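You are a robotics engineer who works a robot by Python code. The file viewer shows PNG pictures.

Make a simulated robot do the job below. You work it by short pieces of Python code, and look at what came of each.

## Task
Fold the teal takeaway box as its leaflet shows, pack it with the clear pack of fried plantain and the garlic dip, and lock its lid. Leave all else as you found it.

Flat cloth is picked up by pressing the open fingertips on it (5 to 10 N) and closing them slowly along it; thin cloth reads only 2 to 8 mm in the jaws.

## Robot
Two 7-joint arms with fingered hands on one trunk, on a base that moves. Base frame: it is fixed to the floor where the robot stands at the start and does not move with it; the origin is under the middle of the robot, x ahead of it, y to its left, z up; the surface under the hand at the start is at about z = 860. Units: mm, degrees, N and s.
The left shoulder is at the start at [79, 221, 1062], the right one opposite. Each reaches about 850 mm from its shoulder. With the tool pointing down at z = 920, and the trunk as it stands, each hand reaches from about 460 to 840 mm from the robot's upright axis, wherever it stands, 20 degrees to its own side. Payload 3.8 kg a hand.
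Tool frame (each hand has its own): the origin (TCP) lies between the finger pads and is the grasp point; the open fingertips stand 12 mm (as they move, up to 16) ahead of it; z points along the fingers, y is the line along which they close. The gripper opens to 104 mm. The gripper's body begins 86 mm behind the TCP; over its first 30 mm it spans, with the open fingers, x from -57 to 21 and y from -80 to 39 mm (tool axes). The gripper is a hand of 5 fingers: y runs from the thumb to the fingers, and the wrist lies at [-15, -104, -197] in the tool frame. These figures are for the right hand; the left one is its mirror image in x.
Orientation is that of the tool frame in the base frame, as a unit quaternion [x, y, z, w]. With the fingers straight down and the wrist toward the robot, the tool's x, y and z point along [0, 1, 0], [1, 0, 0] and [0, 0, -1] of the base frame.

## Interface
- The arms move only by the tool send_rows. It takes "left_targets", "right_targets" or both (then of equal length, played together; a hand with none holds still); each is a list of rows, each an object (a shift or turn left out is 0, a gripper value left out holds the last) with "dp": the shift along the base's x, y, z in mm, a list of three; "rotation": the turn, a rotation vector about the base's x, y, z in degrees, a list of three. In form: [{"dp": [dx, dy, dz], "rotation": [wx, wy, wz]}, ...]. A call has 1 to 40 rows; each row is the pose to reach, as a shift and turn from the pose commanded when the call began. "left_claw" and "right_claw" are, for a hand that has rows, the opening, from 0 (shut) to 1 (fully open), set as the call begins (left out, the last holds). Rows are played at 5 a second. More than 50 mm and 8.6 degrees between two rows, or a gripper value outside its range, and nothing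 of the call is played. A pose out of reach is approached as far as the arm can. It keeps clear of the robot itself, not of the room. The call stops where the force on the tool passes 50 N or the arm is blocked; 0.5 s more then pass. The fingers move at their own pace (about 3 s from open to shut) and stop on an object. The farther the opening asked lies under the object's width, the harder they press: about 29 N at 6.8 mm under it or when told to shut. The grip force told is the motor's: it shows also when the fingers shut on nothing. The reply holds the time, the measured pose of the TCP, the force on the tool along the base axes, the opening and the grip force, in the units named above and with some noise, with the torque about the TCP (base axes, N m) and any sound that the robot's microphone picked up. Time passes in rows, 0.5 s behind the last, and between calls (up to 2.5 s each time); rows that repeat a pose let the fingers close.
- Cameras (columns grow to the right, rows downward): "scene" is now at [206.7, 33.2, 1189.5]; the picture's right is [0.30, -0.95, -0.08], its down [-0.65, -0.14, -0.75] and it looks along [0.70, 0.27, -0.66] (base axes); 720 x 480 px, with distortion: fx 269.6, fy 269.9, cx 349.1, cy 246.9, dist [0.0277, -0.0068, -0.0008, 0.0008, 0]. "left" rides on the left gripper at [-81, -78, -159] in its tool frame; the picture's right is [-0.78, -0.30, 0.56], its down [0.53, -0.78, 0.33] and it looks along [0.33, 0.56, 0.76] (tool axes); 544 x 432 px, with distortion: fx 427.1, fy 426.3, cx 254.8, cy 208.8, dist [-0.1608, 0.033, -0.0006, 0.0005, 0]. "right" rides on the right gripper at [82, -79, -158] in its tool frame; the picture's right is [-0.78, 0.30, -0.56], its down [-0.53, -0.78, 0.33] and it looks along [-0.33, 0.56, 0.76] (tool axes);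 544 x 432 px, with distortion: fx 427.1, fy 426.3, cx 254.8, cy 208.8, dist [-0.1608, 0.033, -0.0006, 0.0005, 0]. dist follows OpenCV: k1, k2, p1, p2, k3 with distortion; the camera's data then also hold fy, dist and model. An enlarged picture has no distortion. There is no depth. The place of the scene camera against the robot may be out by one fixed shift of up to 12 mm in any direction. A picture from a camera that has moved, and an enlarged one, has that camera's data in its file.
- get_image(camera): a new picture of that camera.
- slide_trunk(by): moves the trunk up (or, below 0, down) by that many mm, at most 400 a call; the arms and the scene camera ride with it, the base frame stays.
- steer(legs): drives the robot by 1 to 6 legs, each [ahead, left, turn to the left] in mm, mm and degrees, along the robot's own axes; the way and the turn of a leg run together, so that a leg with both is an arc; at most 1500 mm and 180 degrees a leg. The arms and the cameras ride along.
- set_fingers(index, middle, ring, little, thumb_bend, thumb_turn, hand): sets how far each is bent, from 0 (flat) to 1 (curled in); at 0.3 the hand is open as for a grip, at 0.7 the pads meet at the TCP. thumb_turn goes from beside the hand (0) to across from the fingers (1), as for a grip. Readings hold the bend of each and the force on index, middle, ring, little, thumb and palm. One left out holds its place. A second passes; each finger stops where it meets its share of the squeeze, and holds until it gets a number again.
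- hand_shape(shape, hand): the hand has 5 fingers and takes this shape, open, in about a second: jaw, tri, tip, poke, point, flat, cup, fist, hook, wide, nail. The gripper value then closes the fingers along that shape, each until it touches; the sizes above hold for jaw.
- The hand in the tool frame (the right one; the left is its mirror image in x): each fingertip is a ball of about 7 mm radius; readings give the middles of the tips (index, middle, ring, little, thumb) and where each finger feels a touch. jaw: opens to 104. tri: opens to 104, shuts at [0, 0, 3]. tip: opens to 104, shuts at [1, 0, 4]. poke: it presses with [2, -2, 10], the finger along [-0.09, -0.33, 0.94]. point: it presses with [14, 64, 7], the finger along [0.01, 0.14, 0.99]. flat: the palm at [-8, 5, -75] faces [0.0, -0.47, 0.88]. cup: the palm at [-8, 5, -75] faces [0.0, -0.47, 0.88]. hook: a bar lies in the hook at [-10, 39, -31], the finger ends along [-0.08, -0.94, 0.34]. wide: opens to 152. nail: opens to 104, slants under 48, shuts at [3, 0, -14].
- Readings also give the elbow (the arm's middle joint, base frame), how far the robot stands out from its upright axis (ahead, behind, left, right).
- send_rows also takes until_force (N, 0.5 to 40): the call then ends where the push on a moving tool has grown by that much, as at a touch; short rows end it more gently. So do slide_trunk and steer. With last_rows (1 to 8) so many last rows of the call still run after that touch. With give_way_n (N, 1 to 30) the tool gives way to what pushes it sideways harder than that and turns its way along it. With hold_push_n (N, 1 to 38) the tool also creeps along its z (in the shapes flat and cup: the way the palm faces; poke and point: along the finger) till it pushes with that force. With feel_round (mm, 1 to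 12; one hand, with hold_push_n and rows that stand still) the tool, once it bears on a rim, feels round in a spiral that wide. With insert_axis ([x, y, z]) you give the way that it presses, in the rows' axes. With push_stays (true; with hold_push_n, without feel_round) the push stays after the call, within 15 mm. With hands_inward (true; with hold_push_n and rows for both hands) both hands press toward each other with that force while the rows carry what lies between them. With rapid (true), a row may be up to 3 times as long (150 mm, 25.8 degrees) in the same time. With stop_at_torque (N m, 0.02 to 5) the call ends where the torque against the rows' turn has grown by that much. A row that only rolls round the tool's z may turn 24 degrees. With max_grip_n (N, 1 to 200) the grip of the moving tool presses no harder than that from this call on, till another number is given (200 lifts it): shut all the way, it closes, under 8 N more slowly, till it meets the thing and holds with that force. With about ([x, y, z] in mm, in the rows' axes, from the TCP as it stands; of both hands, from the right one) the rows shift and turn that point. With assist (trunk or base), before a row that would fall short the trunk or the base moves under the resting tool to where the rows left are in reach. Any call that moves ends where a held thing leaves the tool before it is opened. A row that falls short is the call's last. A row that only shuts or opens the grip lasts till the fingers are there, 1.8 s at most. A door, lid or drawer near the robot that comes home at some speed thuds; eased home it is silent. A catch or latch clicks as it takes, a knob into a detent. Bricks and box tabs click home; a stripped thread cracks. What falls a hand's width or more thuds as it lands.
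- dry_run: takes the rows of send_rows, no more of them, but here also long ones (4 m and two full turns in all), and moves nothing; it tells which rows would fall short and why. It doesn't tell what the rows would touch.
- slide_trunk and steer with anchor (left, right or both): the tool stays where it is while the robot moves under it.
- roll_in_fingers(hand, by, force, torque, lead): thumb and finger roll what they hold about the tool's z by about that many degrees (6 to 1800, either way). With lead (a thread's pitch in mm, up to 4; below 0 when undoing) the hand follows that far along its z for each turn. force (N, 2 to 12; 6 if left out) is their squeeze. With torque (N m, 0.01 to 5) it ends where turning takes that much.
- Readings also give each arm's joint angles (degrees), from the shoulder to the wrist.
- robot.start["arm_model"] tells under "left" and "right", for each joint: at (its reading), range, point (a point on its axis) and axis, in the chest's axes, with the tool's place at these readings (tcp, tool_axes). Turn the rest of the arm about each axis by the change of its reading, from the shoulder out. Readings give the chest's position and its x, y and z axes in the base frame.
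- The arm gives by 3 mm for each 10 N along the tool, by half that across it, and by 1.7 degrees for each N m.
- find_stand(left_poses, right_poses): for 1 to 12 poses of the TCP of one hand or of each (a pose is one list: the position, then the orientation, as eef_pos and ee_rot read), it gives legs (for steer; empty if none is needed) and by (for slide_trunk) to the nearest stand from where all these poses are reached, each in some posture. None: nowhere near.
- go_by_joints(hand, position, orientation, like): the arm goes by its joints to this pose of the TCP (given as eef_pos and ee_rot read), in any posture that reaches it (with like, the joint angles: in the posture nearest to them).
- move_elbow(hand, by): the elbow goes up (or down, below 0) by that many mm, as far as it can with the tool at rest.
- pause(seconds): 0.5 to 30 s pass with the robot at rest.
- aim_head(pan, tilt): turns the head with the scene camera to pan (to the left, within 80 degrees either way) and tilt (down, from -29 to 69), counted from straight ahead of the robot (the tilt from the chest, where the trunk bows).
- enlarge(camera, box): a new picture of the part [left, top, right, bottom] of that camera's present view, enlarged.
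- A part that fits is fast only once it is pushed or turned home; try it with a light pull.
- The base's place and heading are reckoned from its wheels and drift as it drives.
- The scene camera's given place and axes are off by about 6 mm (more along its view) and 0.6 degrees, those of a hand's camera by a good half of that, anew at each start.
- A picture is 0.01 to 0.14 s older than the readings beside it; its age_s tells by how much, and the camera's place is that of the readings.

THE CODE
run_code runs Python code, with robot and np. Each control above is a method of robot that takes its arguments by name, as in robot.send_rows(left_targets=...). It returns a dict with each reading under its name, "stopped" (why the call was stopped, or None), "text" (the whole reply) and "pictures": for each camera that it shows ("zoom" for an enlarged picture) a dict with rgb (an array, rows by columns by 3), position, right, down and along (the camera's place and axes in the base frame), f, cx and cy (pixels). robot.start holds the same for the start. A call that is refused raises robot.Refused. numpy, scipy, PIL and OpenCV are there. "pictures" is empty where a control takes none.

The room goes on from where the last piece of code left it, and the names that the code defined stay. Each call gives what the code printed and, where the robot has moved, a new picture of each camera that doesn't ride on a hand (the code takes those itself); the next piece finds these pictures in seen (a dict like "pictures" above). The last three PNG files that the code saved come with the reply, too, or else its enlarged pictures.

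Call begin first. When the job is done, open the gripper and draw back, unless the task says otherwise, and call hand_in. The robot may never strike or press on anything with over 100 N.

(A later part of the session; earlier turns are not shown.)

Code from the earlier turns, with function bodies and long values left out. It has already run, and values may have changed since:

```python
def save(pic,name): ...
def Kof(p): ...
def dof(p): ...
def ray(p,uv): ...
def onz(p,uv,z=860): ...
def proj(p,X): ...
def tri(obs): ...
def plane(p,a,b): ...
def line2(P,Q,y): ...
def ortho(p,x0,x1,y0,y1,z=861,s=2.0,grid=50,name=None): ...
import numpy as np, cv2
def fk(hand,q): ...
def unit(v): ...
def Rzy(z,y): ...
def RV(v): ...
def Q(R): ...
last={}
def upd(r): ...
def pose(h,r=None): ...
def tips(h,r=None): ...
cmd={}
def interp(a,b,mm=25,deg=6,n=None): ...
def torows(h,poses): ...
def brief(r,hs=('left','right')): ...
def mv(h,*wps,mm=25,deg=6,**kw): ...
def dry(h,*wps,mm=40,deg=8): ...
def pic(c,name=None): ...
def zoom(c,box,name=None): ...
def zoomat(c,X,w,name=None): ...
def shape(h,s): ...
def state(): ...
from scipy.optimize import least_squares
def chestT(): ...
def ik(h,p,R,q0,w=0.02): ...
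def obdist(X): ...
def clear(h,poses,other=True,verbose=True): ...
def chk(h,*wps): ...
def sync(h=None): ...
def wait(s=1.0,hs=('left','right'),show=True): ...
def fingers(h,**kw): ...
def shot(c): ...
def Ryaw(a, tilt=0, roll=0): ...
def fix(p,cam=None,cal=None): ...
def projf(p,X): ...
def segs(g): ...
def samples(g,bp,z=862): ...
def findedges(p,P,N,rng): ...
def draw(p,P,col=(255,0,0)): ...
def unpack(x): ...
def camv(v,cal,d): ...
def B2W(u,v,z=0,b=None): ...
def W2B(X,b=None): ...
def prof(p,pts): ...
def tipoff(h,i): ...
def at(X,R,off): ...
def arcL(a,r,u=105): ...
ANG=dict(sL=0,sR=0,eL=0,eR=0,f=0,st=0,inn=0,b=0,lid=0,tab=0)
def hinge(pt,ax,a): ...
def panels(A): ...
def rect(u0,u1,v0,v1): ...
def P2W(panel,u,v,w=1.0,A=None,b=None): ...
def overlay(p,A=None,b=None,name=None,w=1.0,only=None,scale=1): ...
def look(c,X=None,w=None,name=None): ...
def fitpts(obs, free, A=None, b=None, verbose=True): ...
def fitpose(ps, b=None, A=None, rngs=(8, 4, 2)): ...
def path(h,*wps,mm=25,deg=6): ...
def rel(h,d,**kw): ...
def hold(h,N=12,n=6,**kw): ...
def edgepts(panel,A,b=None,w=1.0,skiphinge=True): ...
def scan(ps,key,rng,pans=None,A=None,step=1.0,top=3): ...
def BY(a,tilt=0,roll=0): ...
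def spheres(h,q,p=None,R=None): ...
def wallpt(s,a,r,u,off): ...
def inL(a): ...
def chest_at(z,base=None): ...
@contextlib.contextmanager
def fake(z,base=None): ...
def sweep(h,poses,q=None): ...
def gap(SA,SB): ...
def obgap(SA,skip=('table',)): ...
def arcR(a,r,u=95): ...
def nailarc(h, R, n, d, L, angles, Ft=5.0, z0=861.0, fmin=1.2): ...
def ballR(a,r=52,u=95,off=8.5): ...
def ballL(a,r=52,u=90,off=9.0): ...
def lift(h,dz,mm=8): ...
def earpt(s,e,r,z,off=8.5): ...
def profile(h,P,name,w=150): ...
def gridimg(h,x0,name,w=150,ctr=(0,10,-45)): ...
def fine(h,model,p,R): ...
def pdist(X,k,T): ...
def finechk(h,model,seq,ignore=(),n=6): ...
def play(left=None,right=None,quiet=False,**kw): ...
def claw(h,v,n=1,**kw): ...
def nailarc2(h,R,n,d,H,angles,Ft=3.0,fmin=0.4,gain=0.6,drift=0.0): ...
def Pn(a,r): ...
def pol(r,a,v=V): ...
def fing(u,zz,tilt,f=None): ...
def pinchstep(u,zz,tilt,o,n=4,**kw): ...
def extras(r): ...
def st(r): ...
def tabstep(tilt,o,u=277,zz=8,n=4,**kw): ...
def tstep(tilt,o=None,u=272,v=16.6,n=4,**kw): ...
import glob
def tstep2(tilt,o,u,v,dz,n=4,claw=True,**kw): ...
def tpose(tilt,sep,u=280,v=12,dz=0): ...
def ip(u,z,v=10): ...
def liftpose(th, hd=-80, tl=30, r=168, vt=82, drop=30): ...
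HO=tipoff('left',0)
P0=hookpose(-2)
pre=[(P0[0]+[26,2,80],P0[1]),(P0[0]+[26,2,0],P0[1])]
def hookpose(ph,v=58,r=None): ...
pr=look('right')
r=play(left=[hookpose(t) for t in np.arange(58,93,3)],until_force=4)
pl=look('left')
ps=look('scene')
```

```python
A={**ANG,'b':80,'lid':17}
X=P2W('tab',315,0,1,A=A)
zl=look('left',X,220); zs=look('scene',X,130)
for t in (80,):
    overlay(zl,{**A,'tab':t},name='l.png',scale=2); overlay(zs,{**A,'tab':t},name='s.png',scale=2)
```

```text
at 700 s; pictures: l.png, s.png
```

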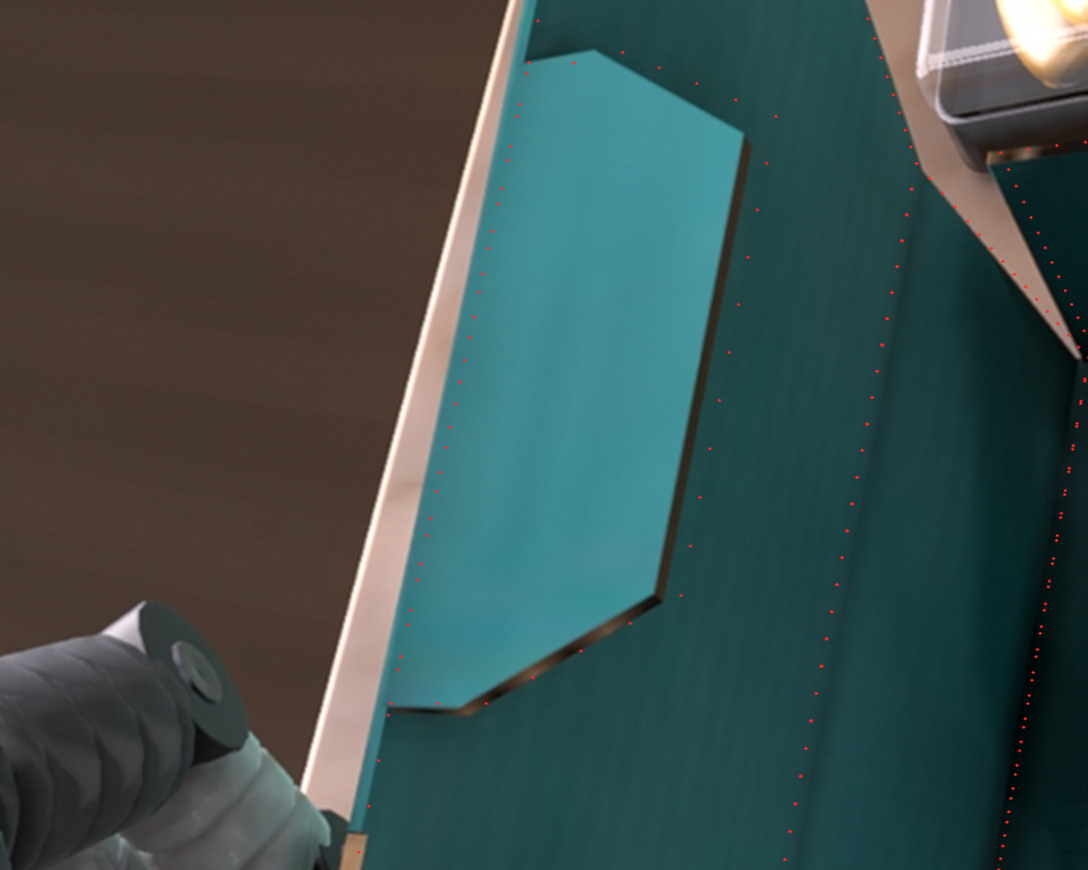

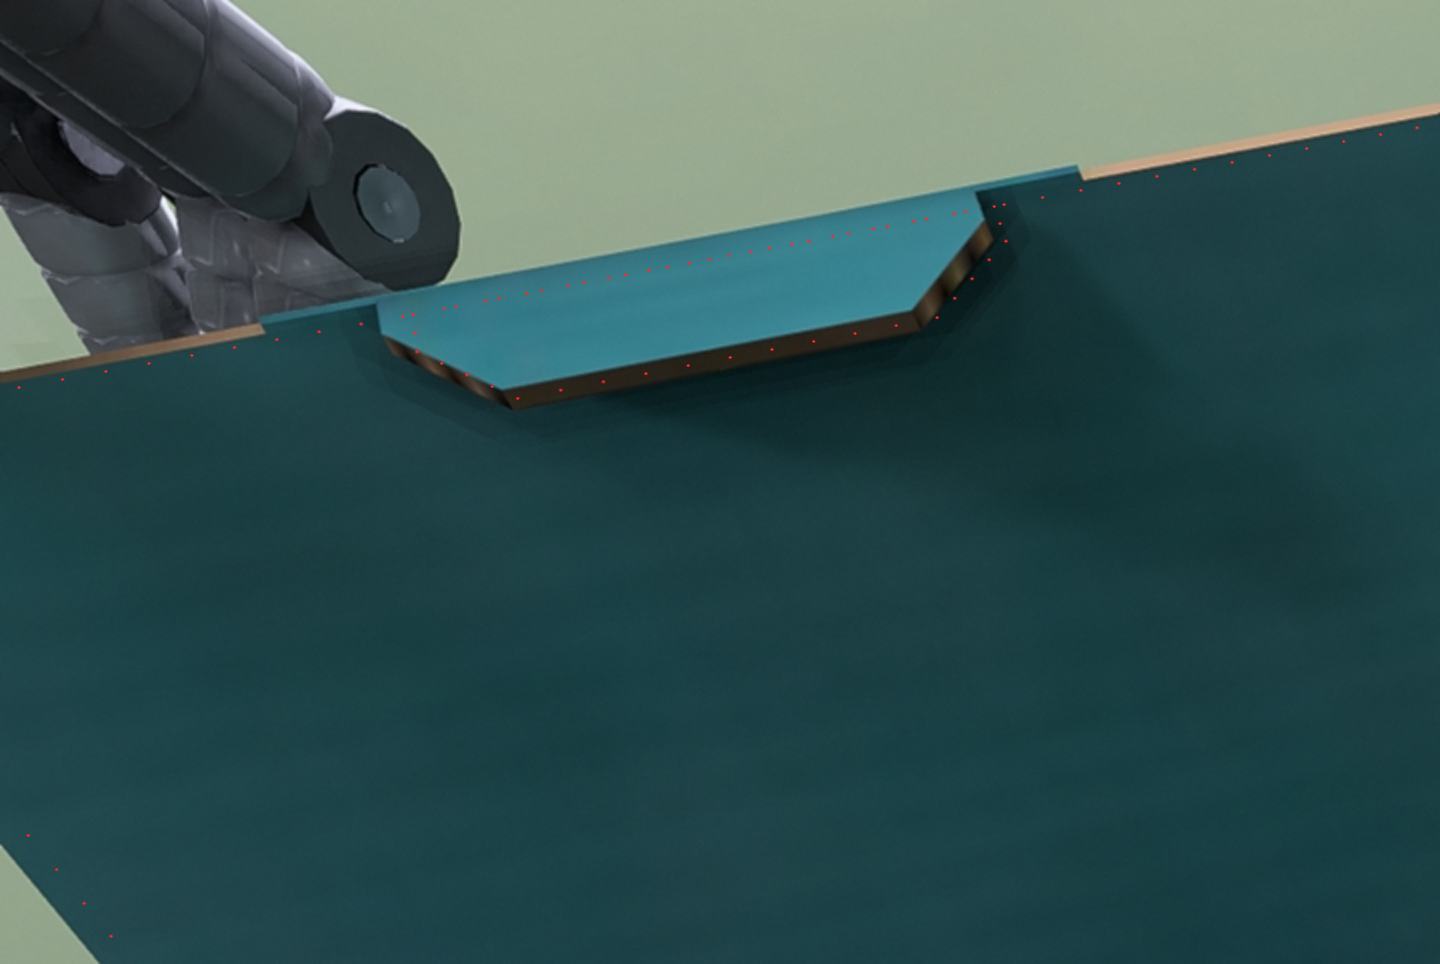

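```python
Lp=np.array([(526,62),(595,50),(744,133),(655,594),(461,708),(388,707)])/2-.25
Sp=np.array([(975,190),(984,221),(912,311),(499,390),(381,335),(377,303)])/2-.25
X0=W2B(P2W('tab',307,0,0,A={**A,'tab':85}))
def f(x):
    ang,Lk,Lt,wb,wt=x[:5];t=np.radians(ang)
    P=np.array([B2W(X0[0]+l*np.cos(t),v,X0[2]+l*np.sin(t)) for l,v in[(0,-wb),(Lk,-wb),(Lt,-wt),(Lt,wt),(Lk,wb),(0,wb)]])
    return np.r_[(projf(zl,P+x[5:8])-Lp+x[8:10]).ravel(),(projf(zs,P+x[5:8])-Sp-x[8:10]*0).ravel(),x[8:10]*.02]
s=least_squares(f,[180,8,24,29.5,20.5,0,0,0,0,0]);print(np.round(s.x,1),np.round(s.fun,1))
# lid slope from left camera: rim, lid crease, back crease
obs=[(zl,(461.5,86),'b',(188.3,-95.7,1)),(zl,(540,179),'b',(127.5,-95.7,1)),(zl,(178,417),'lid',(307,43,1)),(ps,(65,38),'lid',(307,95.7,1)),(ps,(239,8),'lid',(307,-95.7,1))]
fitpts(obs,['b','lid'],A=A);
```

```text
[180.4   7.4  23.9  30.4  20.3   3.9   2.7  -0.9  21.3 -15.9] [ 0.5 -0.3  1.5 -0.   1.3  0.2 -1.   0.8 -1.7  0.1 -0.6 -0.8 -0.3  0.9  0.5  0.5 -0.9 -0.1  0.3 -0.3  0.5 -0.3 -0.  -0.5  0.4 -0.3]
{'b': 81.1, 'lid': 15.3} [473.3 281.    5. ] res [-0.1 -5.6  3.8 -0.3 -1.   9.3  2.3  0.2  0.1  0. ]
at 700 s; pictures: none, as the robot has not moved
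```

```python
ANG['tab']=84
r=play(left=[hookpose(t) for t in np.arange(93,103.1,2)],until_force=4); print(extras(r))
A={**ANG,'b':90,'lid':19}
zl=look('left'); overlay(zl,A,name='l.png',scale=2)
zl2=look('left',B2W(125,-96,40),110); overlay(zl2,A,name='l2.png')
zs=look('scene',B2W(127,96,50),120); overlay(zs,A,name='s.png')
```

```text
t=701.5 stop=None
 L p=[549.1, 378.0, 1004.2] F=[1.2, 1.7, -0.3] T=[-0.05, -0.01, 0.03] open=127.1 ff=[0.8, 0.0, 0.1, 0.1, 0.0, 0.0] err=[ 0.3 -0.4 -0.5] rot 0.3
  left_touch: [[-12.2, 29.0, -8.9], None, None, None, None]
  right_still pressing with: 14
  right_touch: [[13.5, 67.1, 3.2], None, None, None, None]
[]
at 702 s; pictures: scene, l.png, l2.png, s.png
```

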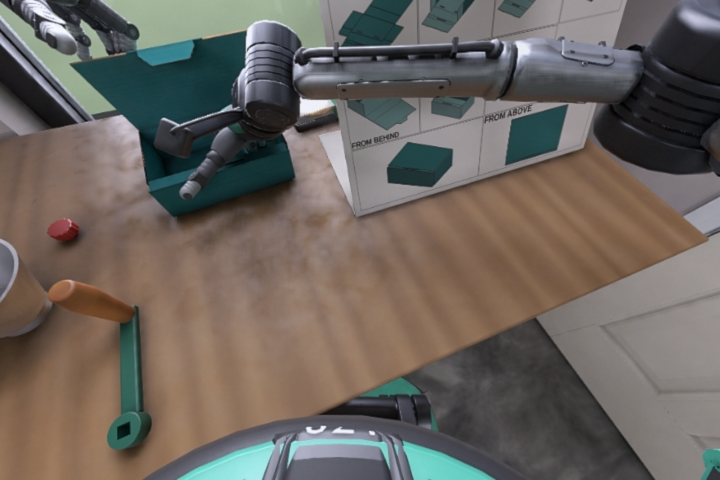

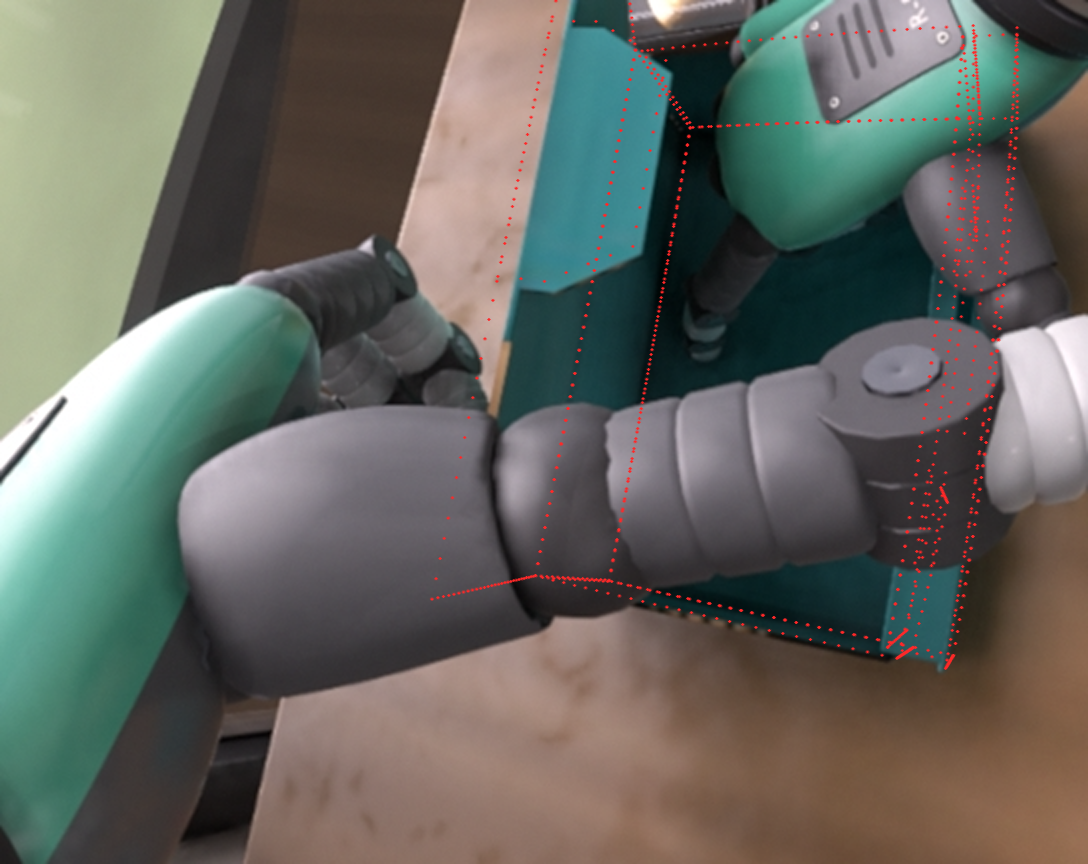

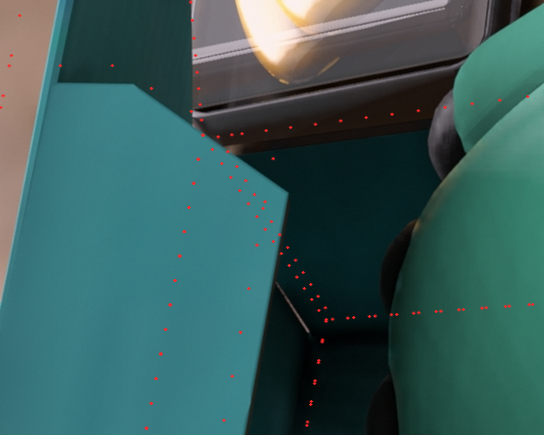

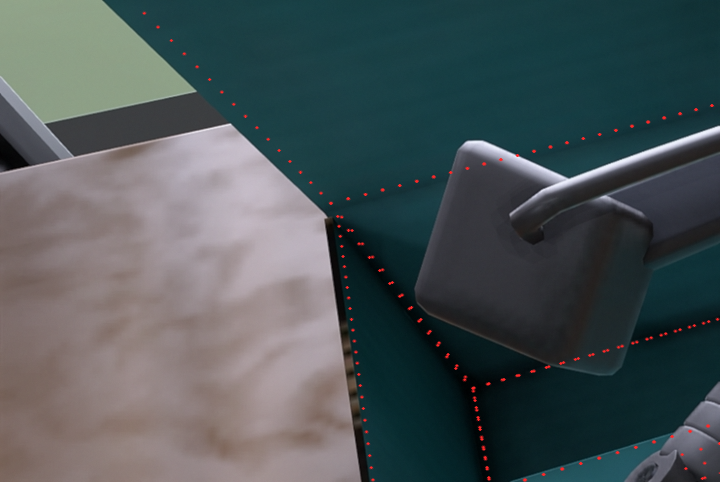

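```python
r=play(left=[hookpose(t) for t in np.arange(100,45,-4)],until_force=4); print(extras(r))
r=mv('left',hookpose(46,r=205),mm=12,until_force=3,quiet=True);print(r['stopped'])
r=rel('left',[10,60,60],quiet=True)
print(pose('left')[0])
pl=look('left'); ps=look('scene')
A={**ANG,'b':54,'lid':0}
overlay(pl,A,name='l.png',scale=2); overlay(ps,A,name='s.png',scale=2)
```

```text
t=707.8 stop=None
 L p=[681.4, 375.9, 955.4] F=[-0.2, 0.1, 1.0] T=[0.0, -0.04, 0.01] open=127.0 ff=[0.0, 0.1, 0.0, 0.0, 0.0, 0.0] err=[ 1.3 -1.2  0.5] rot 0.3
  right_still pressing with: 14
  right_touch: [[14.3, 68.4, 3.0], None, None, None, None]
[]
None
[ 723.8  440.  1044.2]
at 711 s; pictures: scene, l.png, s.png
```

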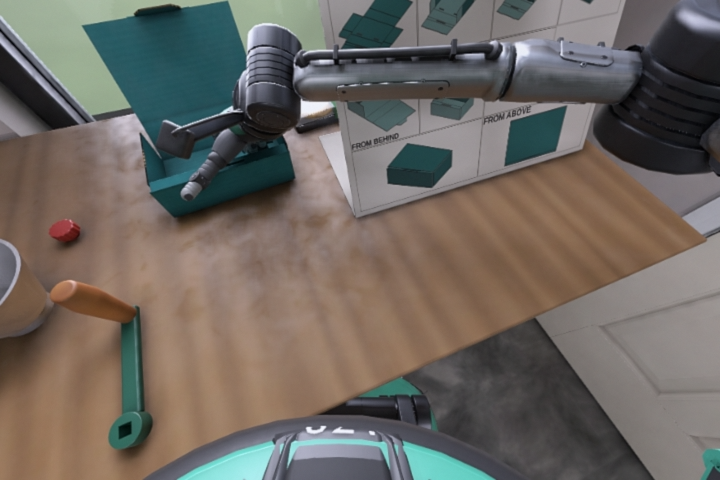

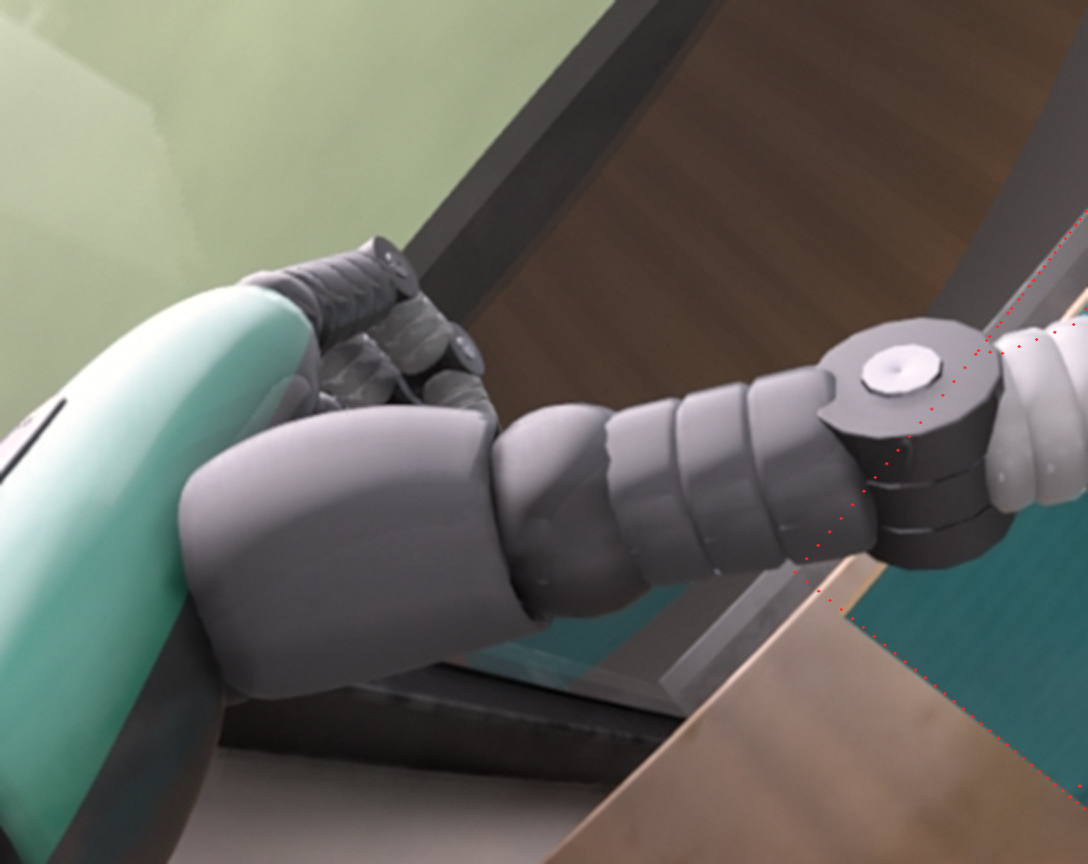

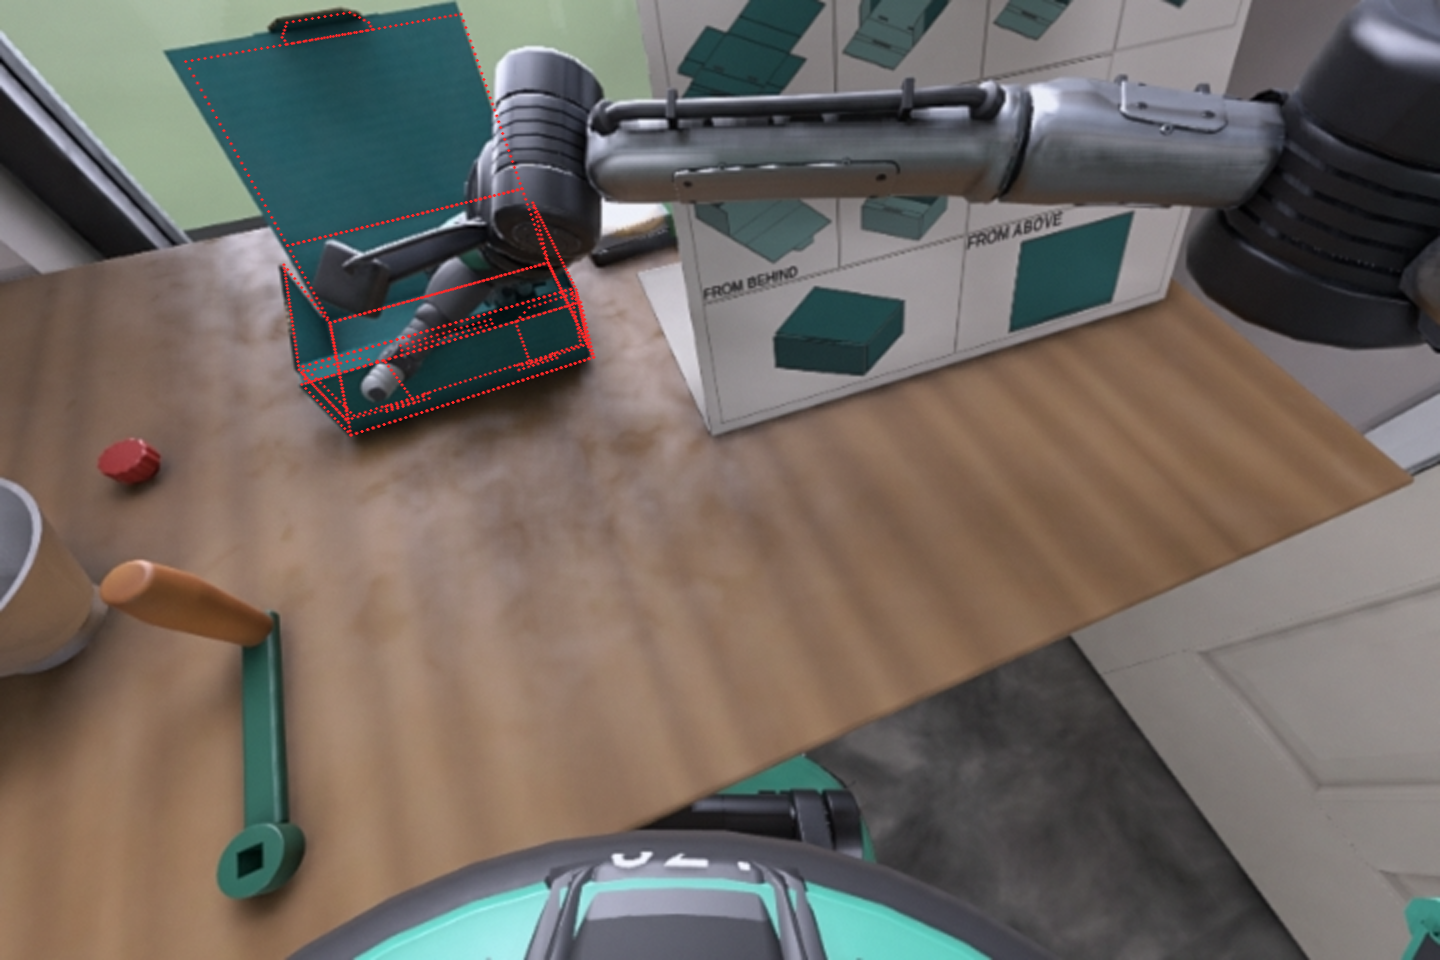

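```python
lift('right',90)
R=BY(25,3)
r=mv('right',(np.array([400,225,975.]),R),(np.array([335,150,985.]),Ryaw(35)),quiet=True);print(r['stopped'])
shape('right','jaw'); claw('right',0.1,4,quiet=True)
shape('left','jaw'); wait(1.5)
ps=look('scene')
obs=[(ps,(82,25),'lid',(307,95.7,1)),(ps,(228,1),'lid',(307,-95.7,1))]
overlay(ps,{**ANG,'b':62,'lid':0},name='s.png',scale=2)
state()
for T in [(np.array([660,260,1085.]),Ryaw(-90,10)),(np.array([660,230,1085.]),Ryaw(-75,10))]:
    chk('left',(np.array([690,420,1085.]),Ryaw(-50,5)),T)
```

```text
None
t=722.2 stop=None
 L p=[725.3, 439.7, 1043.2] F=[-0.7, 0.4, 0.0] T=[-0.02, 0.03, 0.01] open=98.1 ff=[0.0, 0.1, 0.1, 0.1, 0.1, 0.0] err=[1.  0.6 0.7] rot 0.2
 R p=[335.9, 148.5, 984.6] F=[0.2, 0.2, -0.4] T=[-0.03, 0.02, 0.0] open=8.4 ff=[0.0, 0.0, 0.0, 0.0, 0.0, 0.0] err=[-0.6 -2.3 -0.5] rot 0.2
  left_mean force: [0.0, 0.21, -0.21]
  right_mean force: [-0.17, -0.12, -0.24]
chest [34.6, 260.1, 1111.5] pitch 10.9 base [9.0, 267.2, -20.0] travel [-188.0, 268.0]
left jaw q [111.9, 69.4, -82.8, 87.5, 77.5, -70.6, 23.3] elbow [353.6, 656.8, 1133.5]
right jaw q [107.3, 48.3, -79.3, 138.6, 81.8, -67.6, 39.6] elbow [128.0, -224.3, 1134.3]
left ik err 0.0 q [107.  47. -71.  65. 119. -81. -47.] 
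  dry: every row is in reach
left ik err 0.0 q [108.  49. -74.  76. 110. -70. -27.] 
  dry: every row is in reach
at 722 s; pictures: scene, s.png
```

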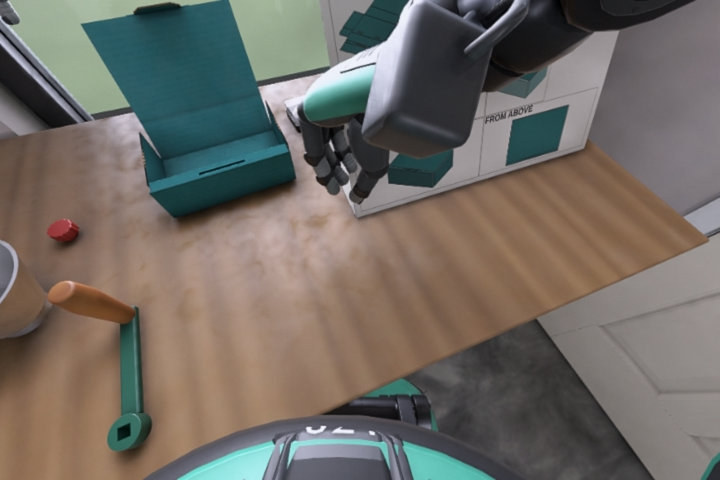

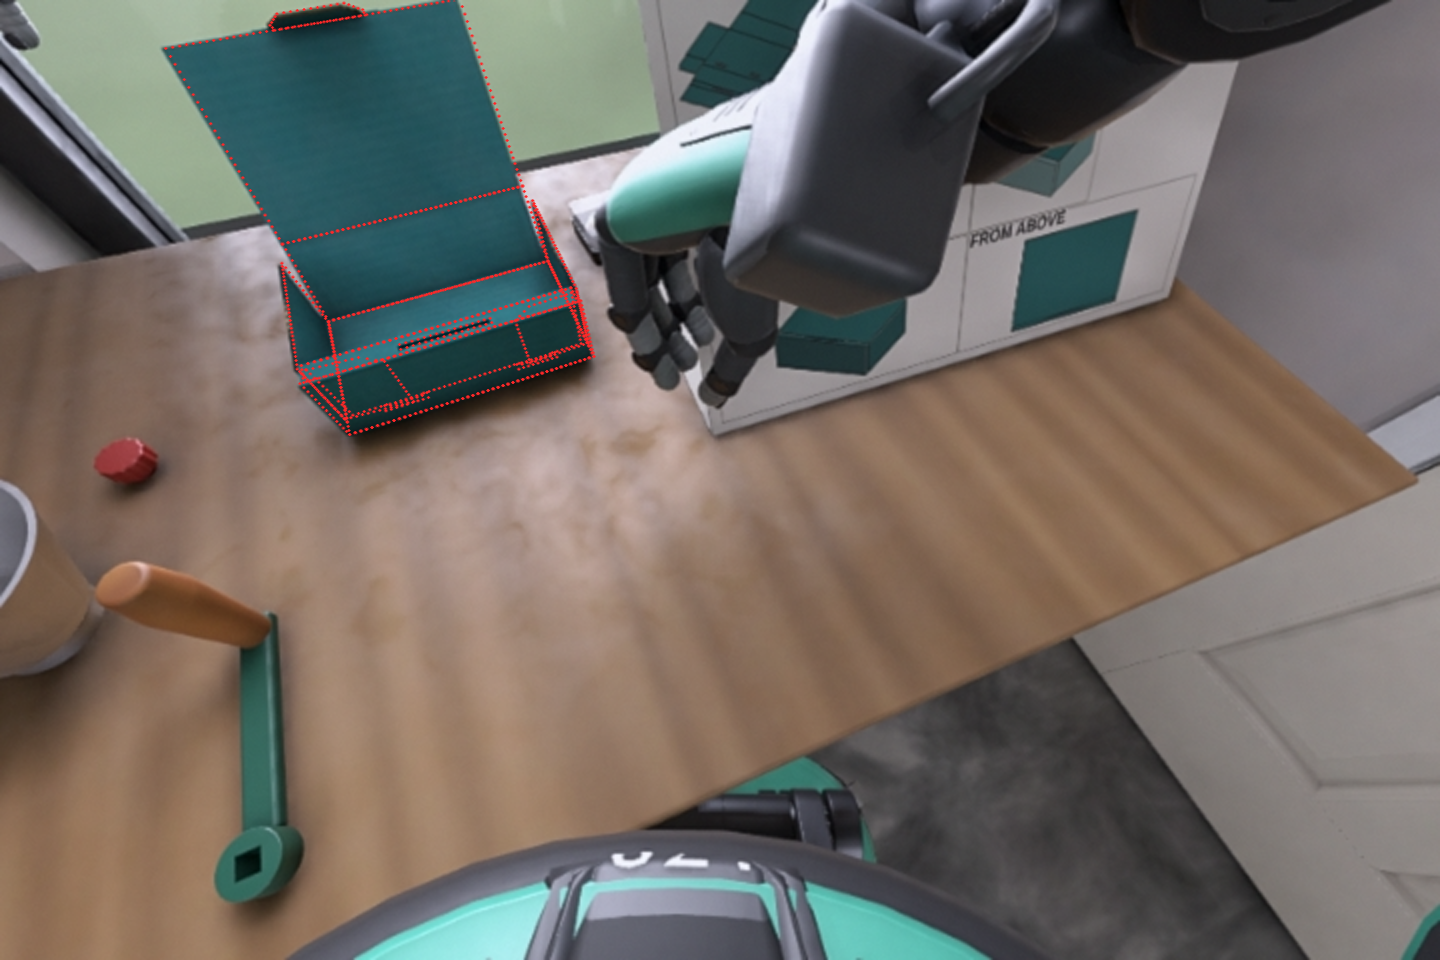

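```python
ANG['b']=62
r=mv('left',(np.array([700,425,1090.]),Ryaw(-45,5)),(np.array([680,240,1090.]),Ryaw(-90,0)))
p1=look('left',name='l.png'); z1=look('left',(620,105,880),230,name='l1.png'); z1d=look('left',(690,-40,880),150,name='l2.png')
```

```text
t=725.9 stop=None
 L p=[679.8, 240.1, 1088.9] F=[-0.4, 0.1, 0.0] T=[-0.01, -0.01, 0.02] open=98.1 ff=[0.0, 0.0, 0.0, 0.0, 0.1, 0.0] err=[-0.2  0.1 -1.1] rot 0.2
at 726 s; pictures: scene, l.png, l1.png, l2.png
```

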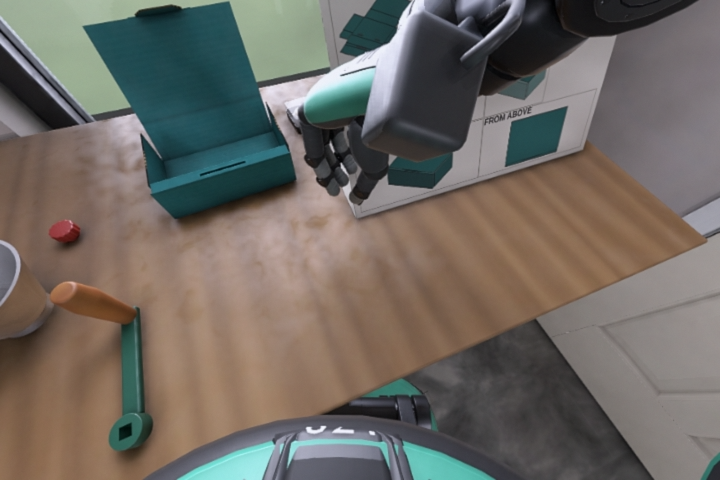

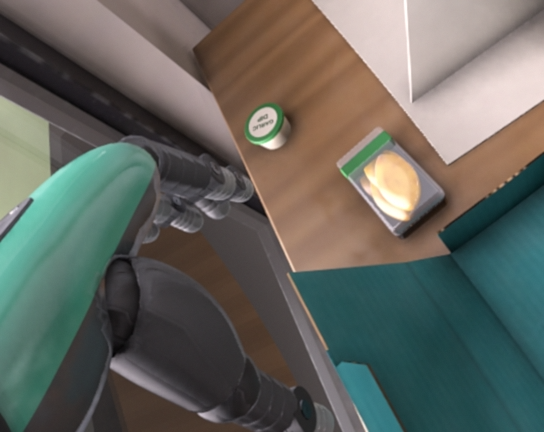

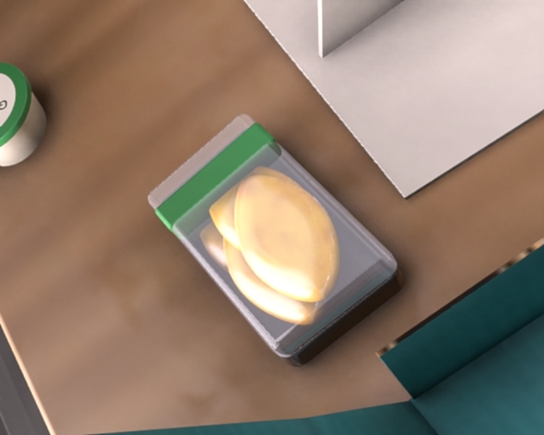

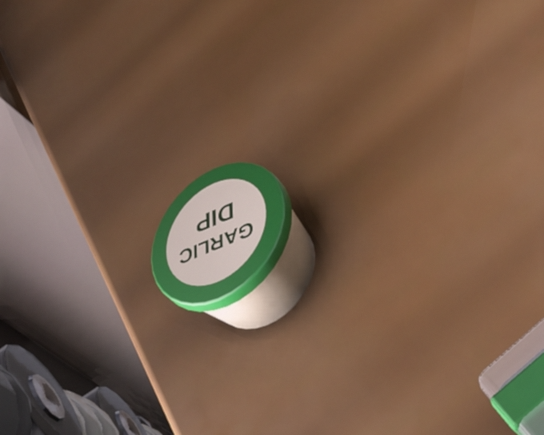

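```python
T=(np.array([720,100,1075.]),Ryaw(-100,-12))
chk('left',T)
r=mv('left',T)
p2=look('left',name='l.png'); z2=look('left',(620,105,880),230,name='l1.png'); z2d=look('left',(690,-40,880),170,name='l2.png')
```

```text
left ik err 43.2 q [116.  -0. -80.  11. 106. -85. -65.] 
  dry: left hand would fall short: row 2, 3, 4 (row 2: the arm is stretched; short by 19.0 mm and 2.0 degrees; no clear posture reaches the last pose from here; it does with the base 200.0 mm ahead and 0.0 to the left; with assist the robot looks for a place from which the rows are in reach)
t=727.2 stop=None
 L p=[695.0, 185.5, 1084.9] F=[-0.5, 0.0, -0.9] T=[-0.02, 0.02, 0.02] open=98.1 ff=[0.0, 0.1, 0.0, 0.0, 0.0, 0.0] err=[-25.   85.5   9.9] rot 9.7
  left hand out of reach, approached as far as the arm can: row 3 (row 3: the arm is stretched; short by 18.0 mm and 2.0 degrees)
!! left off target by 90 mm 9.7 deg ['left hand out of reach, approached as far as the arm can: row 3 (row 3: the arm is stretched; short by 18.0 mm and 2.0 degrees)']
at 727 s; pictures: scene, l.png, l1.png, l2.png
```

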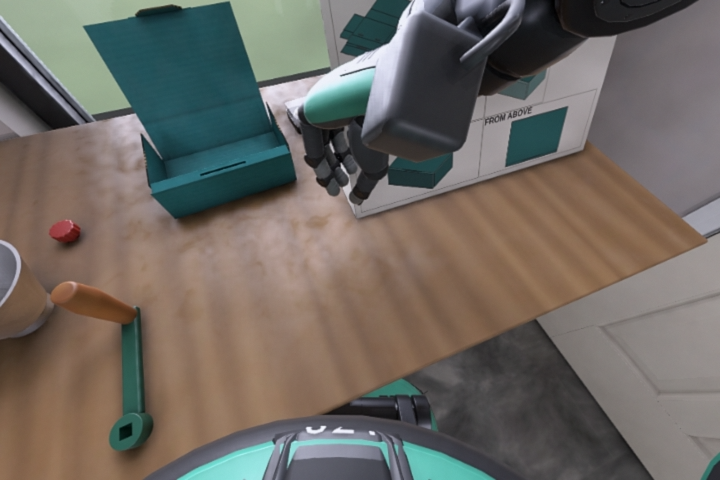

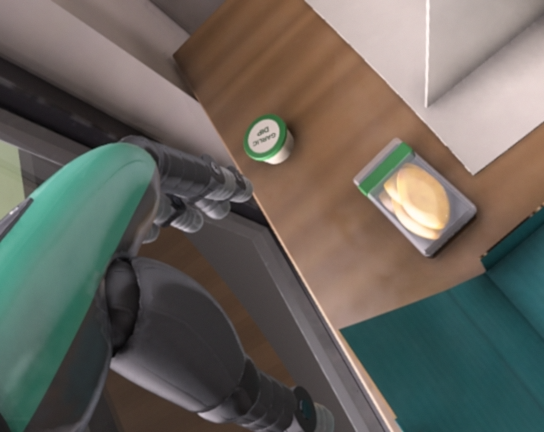

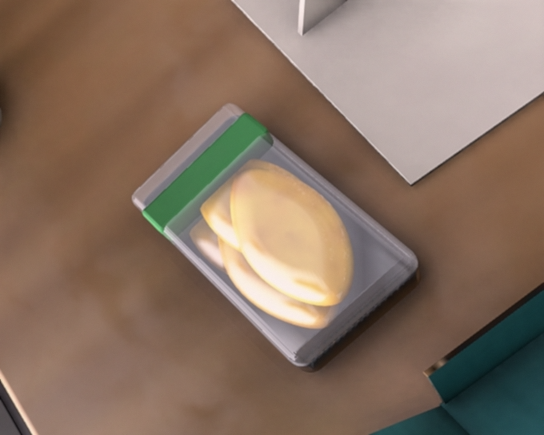

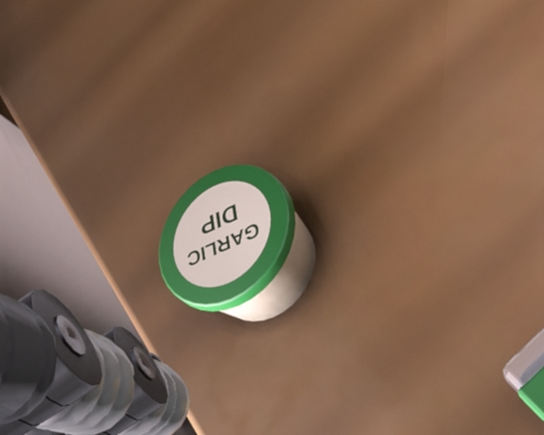

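```python
print(z1['position'],z2['position'])
import inspect
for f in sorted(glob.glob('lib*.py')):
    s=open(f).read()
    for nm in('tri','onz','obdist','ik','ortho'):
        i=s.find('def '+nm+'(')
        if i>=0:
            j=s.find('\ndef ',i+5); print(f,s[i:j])
```

```text
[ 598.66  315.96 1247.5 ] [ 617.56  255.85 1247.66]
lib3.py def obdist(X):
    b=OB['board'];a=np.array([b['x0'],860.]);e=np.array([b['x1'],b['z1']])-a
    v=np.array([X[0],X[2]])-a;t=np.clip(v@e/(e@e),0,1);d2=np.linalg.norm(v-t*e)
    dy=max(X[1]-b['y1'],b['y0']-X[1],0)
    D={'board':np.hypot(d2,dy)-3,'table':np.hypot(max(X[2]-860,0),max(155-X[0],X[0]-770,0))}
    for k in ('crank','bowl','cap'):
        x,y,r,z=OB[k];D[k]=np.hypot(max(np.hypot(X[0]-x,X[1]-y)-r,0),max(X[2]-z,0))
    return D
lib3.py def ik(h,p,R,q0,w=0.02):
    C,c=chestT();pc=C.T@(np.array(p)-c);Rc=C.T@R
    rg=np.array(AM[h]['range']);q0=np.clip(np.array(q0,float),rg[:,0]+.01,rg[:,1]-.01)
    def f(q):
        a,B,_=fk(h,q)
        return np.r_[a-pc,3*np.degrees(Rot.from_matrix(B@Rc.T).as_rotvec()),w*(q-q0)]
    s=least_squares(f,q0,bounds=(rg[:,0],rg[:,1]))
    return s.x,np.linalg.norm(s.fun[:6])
at 727 s; pictures: none, as the robot has not moved
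```

```python
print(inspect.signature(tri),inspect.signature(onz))
def tri2(obs):
    s=least_squares(lambda X:np.concatenate([projf(p,X)[0]-uv for p,uv in obs]),[650,50,880.]);return s.x,np.round(s.fun,1)
for nm,a,b in[('band TR',(257,123),(244,112)),('band TL',(156,210),(143,211)),('far R corner',(246,116),(231,105)),('far L corner',(150,199),(134,197)),('near R',(395,264),(415,262)),('near L',(283,355),(300,363)),('foot corner',(406,197),(412,184)),('wall corner',(378,354),(424,373))]:
    print(nm,*tri2([(z1,a),(z2,b)]), [np.round(onz(z1,a,z)[:2],1) for z in(890,900)])
print('dip top',*tri2([(z1d,(216,232)),(z2d,(222,234))]))
def circ(p,c,r,z,name=None,im=None,col=(255,0,0)):
    im=np.asarray(p['rgb']).astype(np.uint8).copy() if im is None else im
    t=np.linspace(0,6.283,60);P=np.c_[c[0]+r*np.cos(t),c[1]+r*np.sin(t),t*0+z]
    for u,v in projf(p,P): cv2.circle(im,(int(u*16),int(v*16)),12,col,-1,cv2.LINE_AA,4)
    return im
def fitcirc(obs,x0,zfix=None):
    def f(x):
        z=x[3] if zfix is None else zfix
        return [np.hypot(*(onz(p,uv,z)[:2]-x[:2]))-x[2] for p,uv in obs]
    s=least_squares(f,x0);return np.round(s.x,1),np.round(s.fun,1)
print(fitcirc([(z1d,q) for q in[(243,163),(200,178),(160,225),(152,265),(200,304),(255,272),(286,205)]]+[(z2d,q) for q in[(240,165),(195,183),(160,245),(175,290),(215,304),(270,270),(289,212)]],[690,-40,24,895]))
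print(fitcirc([(z1d,q) for q in[(314,250),(305,290),(280,317),(255,328),(235,326)]]+[(z2d,q) for q in[(315,252),(305,290),(280,315),(255,321)]],[690,-40,20],860))
```

```text
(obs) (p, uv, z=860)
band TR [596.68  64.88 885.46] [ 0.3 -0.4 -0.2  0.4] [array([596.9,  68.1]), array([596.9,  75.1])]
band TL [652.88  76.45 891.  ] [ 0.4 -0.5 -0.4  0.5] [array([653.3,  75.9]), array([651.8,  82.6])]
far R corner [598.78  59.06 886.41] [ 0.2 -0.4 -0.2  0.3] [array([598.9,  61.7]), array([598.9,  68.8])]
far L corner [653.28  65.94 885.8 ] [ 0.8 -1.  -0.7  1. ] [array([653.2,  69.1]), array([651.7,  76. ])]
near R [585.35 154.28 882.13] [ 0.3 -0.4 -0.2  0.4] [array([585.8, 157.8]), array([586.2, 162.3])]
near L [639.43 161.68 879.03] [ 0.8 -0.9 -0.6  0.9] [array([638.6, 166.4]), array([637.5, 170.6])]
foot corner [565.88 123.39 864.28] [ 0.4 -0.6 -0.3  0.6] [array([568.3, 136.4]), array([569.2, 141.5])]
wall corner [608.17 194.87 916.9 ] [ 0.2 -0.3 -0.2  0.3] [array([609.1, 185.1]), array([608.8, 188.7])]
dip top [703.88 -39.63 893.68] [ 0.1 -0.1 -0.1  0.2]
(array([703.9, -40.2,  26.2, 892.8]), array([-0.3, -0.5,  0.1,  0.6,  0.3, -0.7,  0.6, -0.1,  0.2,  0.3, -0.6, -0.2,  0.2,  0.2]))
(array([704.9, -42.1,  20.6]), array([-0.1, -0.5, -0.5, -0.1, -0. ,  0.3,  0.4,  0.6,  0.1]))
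at 727 s; pictures: none, as the robot has not moved
```

```python
print({k:v for k,v in last.items() if 'stand' in k or 'robot' in k})
print('fin',tri2([(z1,(321,57)),(z2,(302,35))]), tri2([(p1,(405,0)),(p2,(428,0))]))
R=BY(0,0)
G0=(B2W(8,0,42),R);G1=(B2W(8,0,100),R);G2=(B2W(8,0,42)+[-85,0,0],R)
chk('right',(np.array([420,240,980.]),BY(15)),G1,G0,G2,(G2[0]+[0,0,60],R),(np.array([345,190,985.]),Ryaw(35)))
PK=np.array([619,114,875.]);DP=np.array([704.5,-41,880.])
for base in[(9,267,-20),(0,330,-60),(20,330,-50),(20,300,-45),(30,350,-60)]:
  for z in(1110,1160):
    with fake(z,base):
        out=[]
        for T in[(PK,Ryaw(-172)),(DP,Ryaw(-80,8)),(DP,Ryaw(-100,8))]:
            S,e,q=sweep('left',[(T[0]+[0,0,120],T[1]),T],q=[107,47,-71,65,119,-81,-60])
            out.append((round(e),np.round(q).astype(int).tolist(),obgap(S)))
        print(base,z,*out,sep='\n     ')
```

```text
{'robot x, y, heading': [9.0, 267.3, -20.0], 'stands out': [738.0, 389.0, 359.0, 472.0]}
fin (array([557.89,  43.12, 868.41]), array([ 0.3, -0.6, -0.3,  0.6])) (array([520.32,  35.86, 982.76]), array([ 0.3, -0.9, -0.3,  0.8]))
right ik err 0.0 q [106.  38. -79. 135.  77. -70.  46.] board:47(knuck2@1) table:53(thumb@7) other:-27(cam2@5)
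  dry: every row is in reach
(9, 267, -20)
     1110
     (35, [100, -4, -91, 11, 116, -107, -133], (77, 'board', 'knuck'))
     (26, [95, -8, -76, 11, 109, -49, -54], (43, 'board', 'fore'))
     (51, [95, -7, -72, 11, 112, -57, -73], (56, 'board', 'fore'))
(9, 267, -20)
     1160
     (44, [90, -4, -78, 11, 101, -101, -135], (77, 'board', 'fore'))
     (41, [86, -8, -75, 11, 107, -42, -57], (42, 'board', 'fore'))
     (65, [86, -7, -72, 11, 113, -50, -77], (54, 'board', 'fore'))
(0, 330, -60)
     1110
     (0, [98, 63, -91, 59, 124, -102, -113], (77, 'board', 'knuck'))
     (0, [90, 62, -81, 64, 104, -46, -26], (60, 'board', 'cam'))
     (0, [90, 52, -74, 42, 118, -63, -60], (88, 'crank', 'upper'))
(0, 330, -60)
     1160
     (0, [83, 56, -80, 48, 118, -102, -118], (77, 'board', 'knuck'))
     (0, [82, 55, -81, 54, 108, -41, -34], (60, 'board', 'cam'))
     (0, [84, 39, -72, 20, 120, -64, -73], (81, 'board', 'elbow'))
(20, 330, -50)
     1110
     (0, [96, 46, -85, 52, 120, -104, -112], (77, 'board', 'knuck'))
     (0, [93, 45, -82, 57, 101, -46, -25], (60, 'board', 'cam'))
     (0, [93, 32, -75, 31, 116, -64, -62], (83, 'crank', 'upper'))
(20, 330, -50)
     1160
     (0, [86, 38, -81, 39, 115, -103, -119], (77, 'board', 'knuck'))
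     (0, [85, 37, -82, 44, 106, -43, -35], (60, 'board', 'cam'))
     (8, [87, 21, -72, 11, 117, -62, -74], (76, 'board', 'fore0'))
(20, 300, -45)
     1110
     (0, [97, 42, -89, 52, 122, -104, -114], (77, 'board', 'knuck'))
     (0, [93, 41, -82, 57, 102, -47, -27], (60, 'board', 'cam'))
     (0, [93, 28, -75, 30, 116, -65, -64], (85, 'crank', 'upper'))
(20, 300, -45)
     1160
     (0, [86, 33, -81, 37, 114, -104, -121], (77, 'board', 'knuck'))
     (0, [85, 34, -81, 44, 107, -44, -37], (60, 'board', 'cam'))
     (9, [87, 18, -72, 11, 117, -63, -75], (70, 'board', 'fore0'))
(30, 350, -60)
     1110
     (0, [90, 63, -78, 65, 120, -101, -106], (77, 'board', 'knuck'))
     (0, [91, 61, -82, 69, 98, -44, -18], (60, 'board', 'cam'))
     (0, [89, 53, -76, 51, 116, -58, -53], (88, 'crank', 'upper'))
(30, 350, -60)
     1160
     (0, [83, 57, -80, 56, 119, -98, -112], (77, 'board', 'knuck'))
     (0, [83, 55, -83, 60, 103, -39, -25], (60, 'board', 'cam'))
     (0, [82, 45, -75, 37, 119, -57, -62], (94, 'board', 'cam'))
at 727 s; pictures: scene
```

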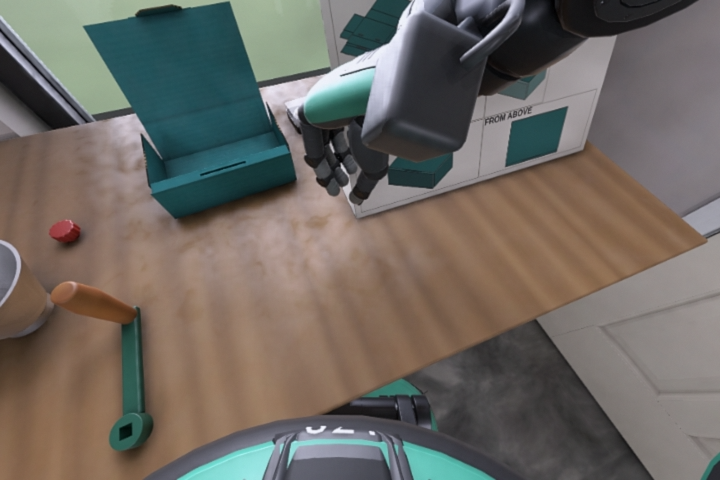

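```python
print(robot.start.get('stands out'))
r=mv('left',(np.array([680,260,1090.]),Ryaw(-88,0)),(np.array([660,560,1080.]),Ryaw(-50,5)),quiet=True);print(r['stopped'])
R=BY(0,0)
G0=(B2W(8,0,42),R);G1=(B2W(8,0,100),R);G2=(B2W(8,0,42)+[-85,0,0],R)
b=clear('right',path('right',(np.array([420,240,980.]),BY(15)),G1,G0,G2,(G2[0]+[0,0,60],R),(np.array([345,190,985.]),Ryaw(35))))
if b['other'][0]>30:
    mv('right',(np.array([420,240,980.]),BY(15)),G1,right_claw=0.42,quiet=True)
    r=mv('right',G0,mm=15,until_force=3)
    r=claw('right',0,8,max_grip_n=4)
    print(W2B(tips('right')))
pr=look('right'); overlay(pr,name='r.png')
```

```text
[591.0, 321.0, 541.0, 465.0]
None
right ik err 0.0 q [107.  38. -79. 135.  77. -70.  46.] board:48(knuck2@1) table:53(thumb@11)
t=736.2 stop=None
 R p=[480.5, 283.6, 904.3] F=[-0.1, 0.2, 0.1] T=[-0.04, 0.0, 0.01] open=40.7 ff=[0.0, 0.0, 0.1, 0.0, 0.0, 0.0] err=[-0.8  1.9  2.3] rot 0.3
t=738.8 stop=None
 R p=[480.5, 283.7, 904.6] F=[0.3, -0.3, -0.2] T=[-0.02, 0.04, 0.0] open=10.5 ff=[2.3, 2.5, 0.9, 0.4, 5.7, 0.0] err=[-0.8  2.1  2.7] rot 0.3
  left_mean force: [0.01, -0.02, -0.02]
  right_mean force: [0.11, 0.04, 0.17]
  right_touch: [[7.0, 8.1, 4.0], [-10.8, 5.9, 4.0], [-27.0, 5.0, -0.2], [-42.4, 3.6, -10.9], [0.1, -9.4, 2.7]]
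[[ 21.19   7.97  39.95]
 [ 19.32  -8.83  40.73]
 [ 16.96 -24.92  44.5 ]
 [ 17.11 -41.27  56.97]
 [ -8.8    2.71  39.62]]
at 739 s; pictures: scene, r.png
```

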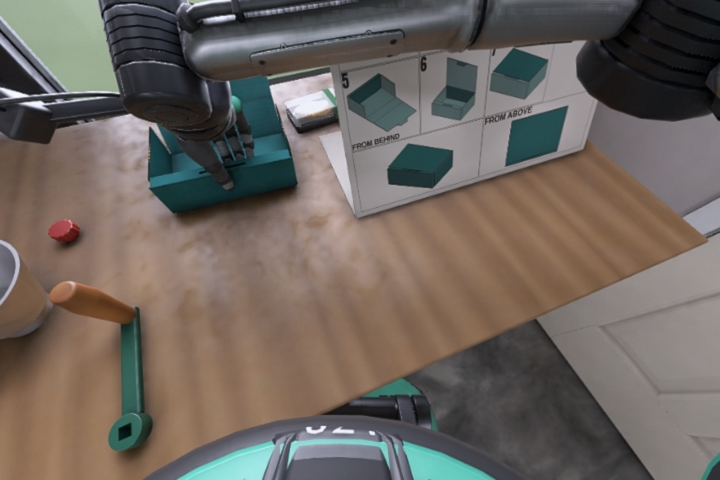

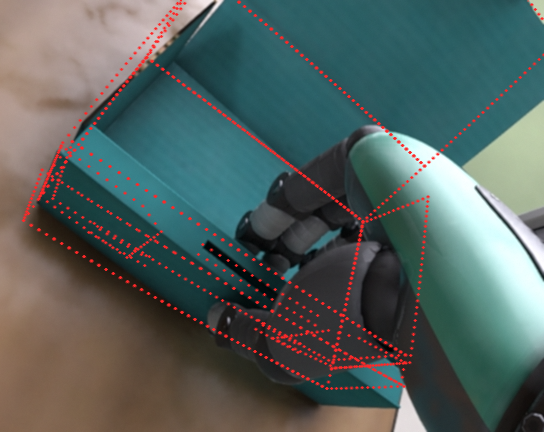

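```python
sync('right');p,R=cmd['right']
r=mv('right',(p+[-85,3,0],RV([0,0,4])@R),mm=10,until_force=6);print(extras(r))
r=claw('right',0.42,6,quiet=True)
lift('right',62)
r=mv('right',(np.array([345,190,985.]),Ryaw(35)),(np.array([325,110,990.]),Ryaw(35)),right_claw=0.1,quiet=True);print(r['stopped'])
ps=look('scene',B2W(0,0,60),330,name='s.png')
```

```text
t=742.6 stop=None
 R p=[395.6, 283.7, 903.2] F=[2.1, 0.3, 4.3] T=[-0.01, 0.0, -0.02] open=10.4 ff=[3.3, 3.4, 0.5, 0.0, 5.2, 0.0] err=[-0.2 -1.3  0.9] rot 0.3
  right_touch: [[6.1, 9.0, 4.8], [-11.3, 6.7, 4.0], [-26.3, 5.3, 1.3], None, [-0.6, -8.7, 2.0]]
  heard: click, click
['heard: click, click']
None
at 750 s; pictures: scene, s.png
```

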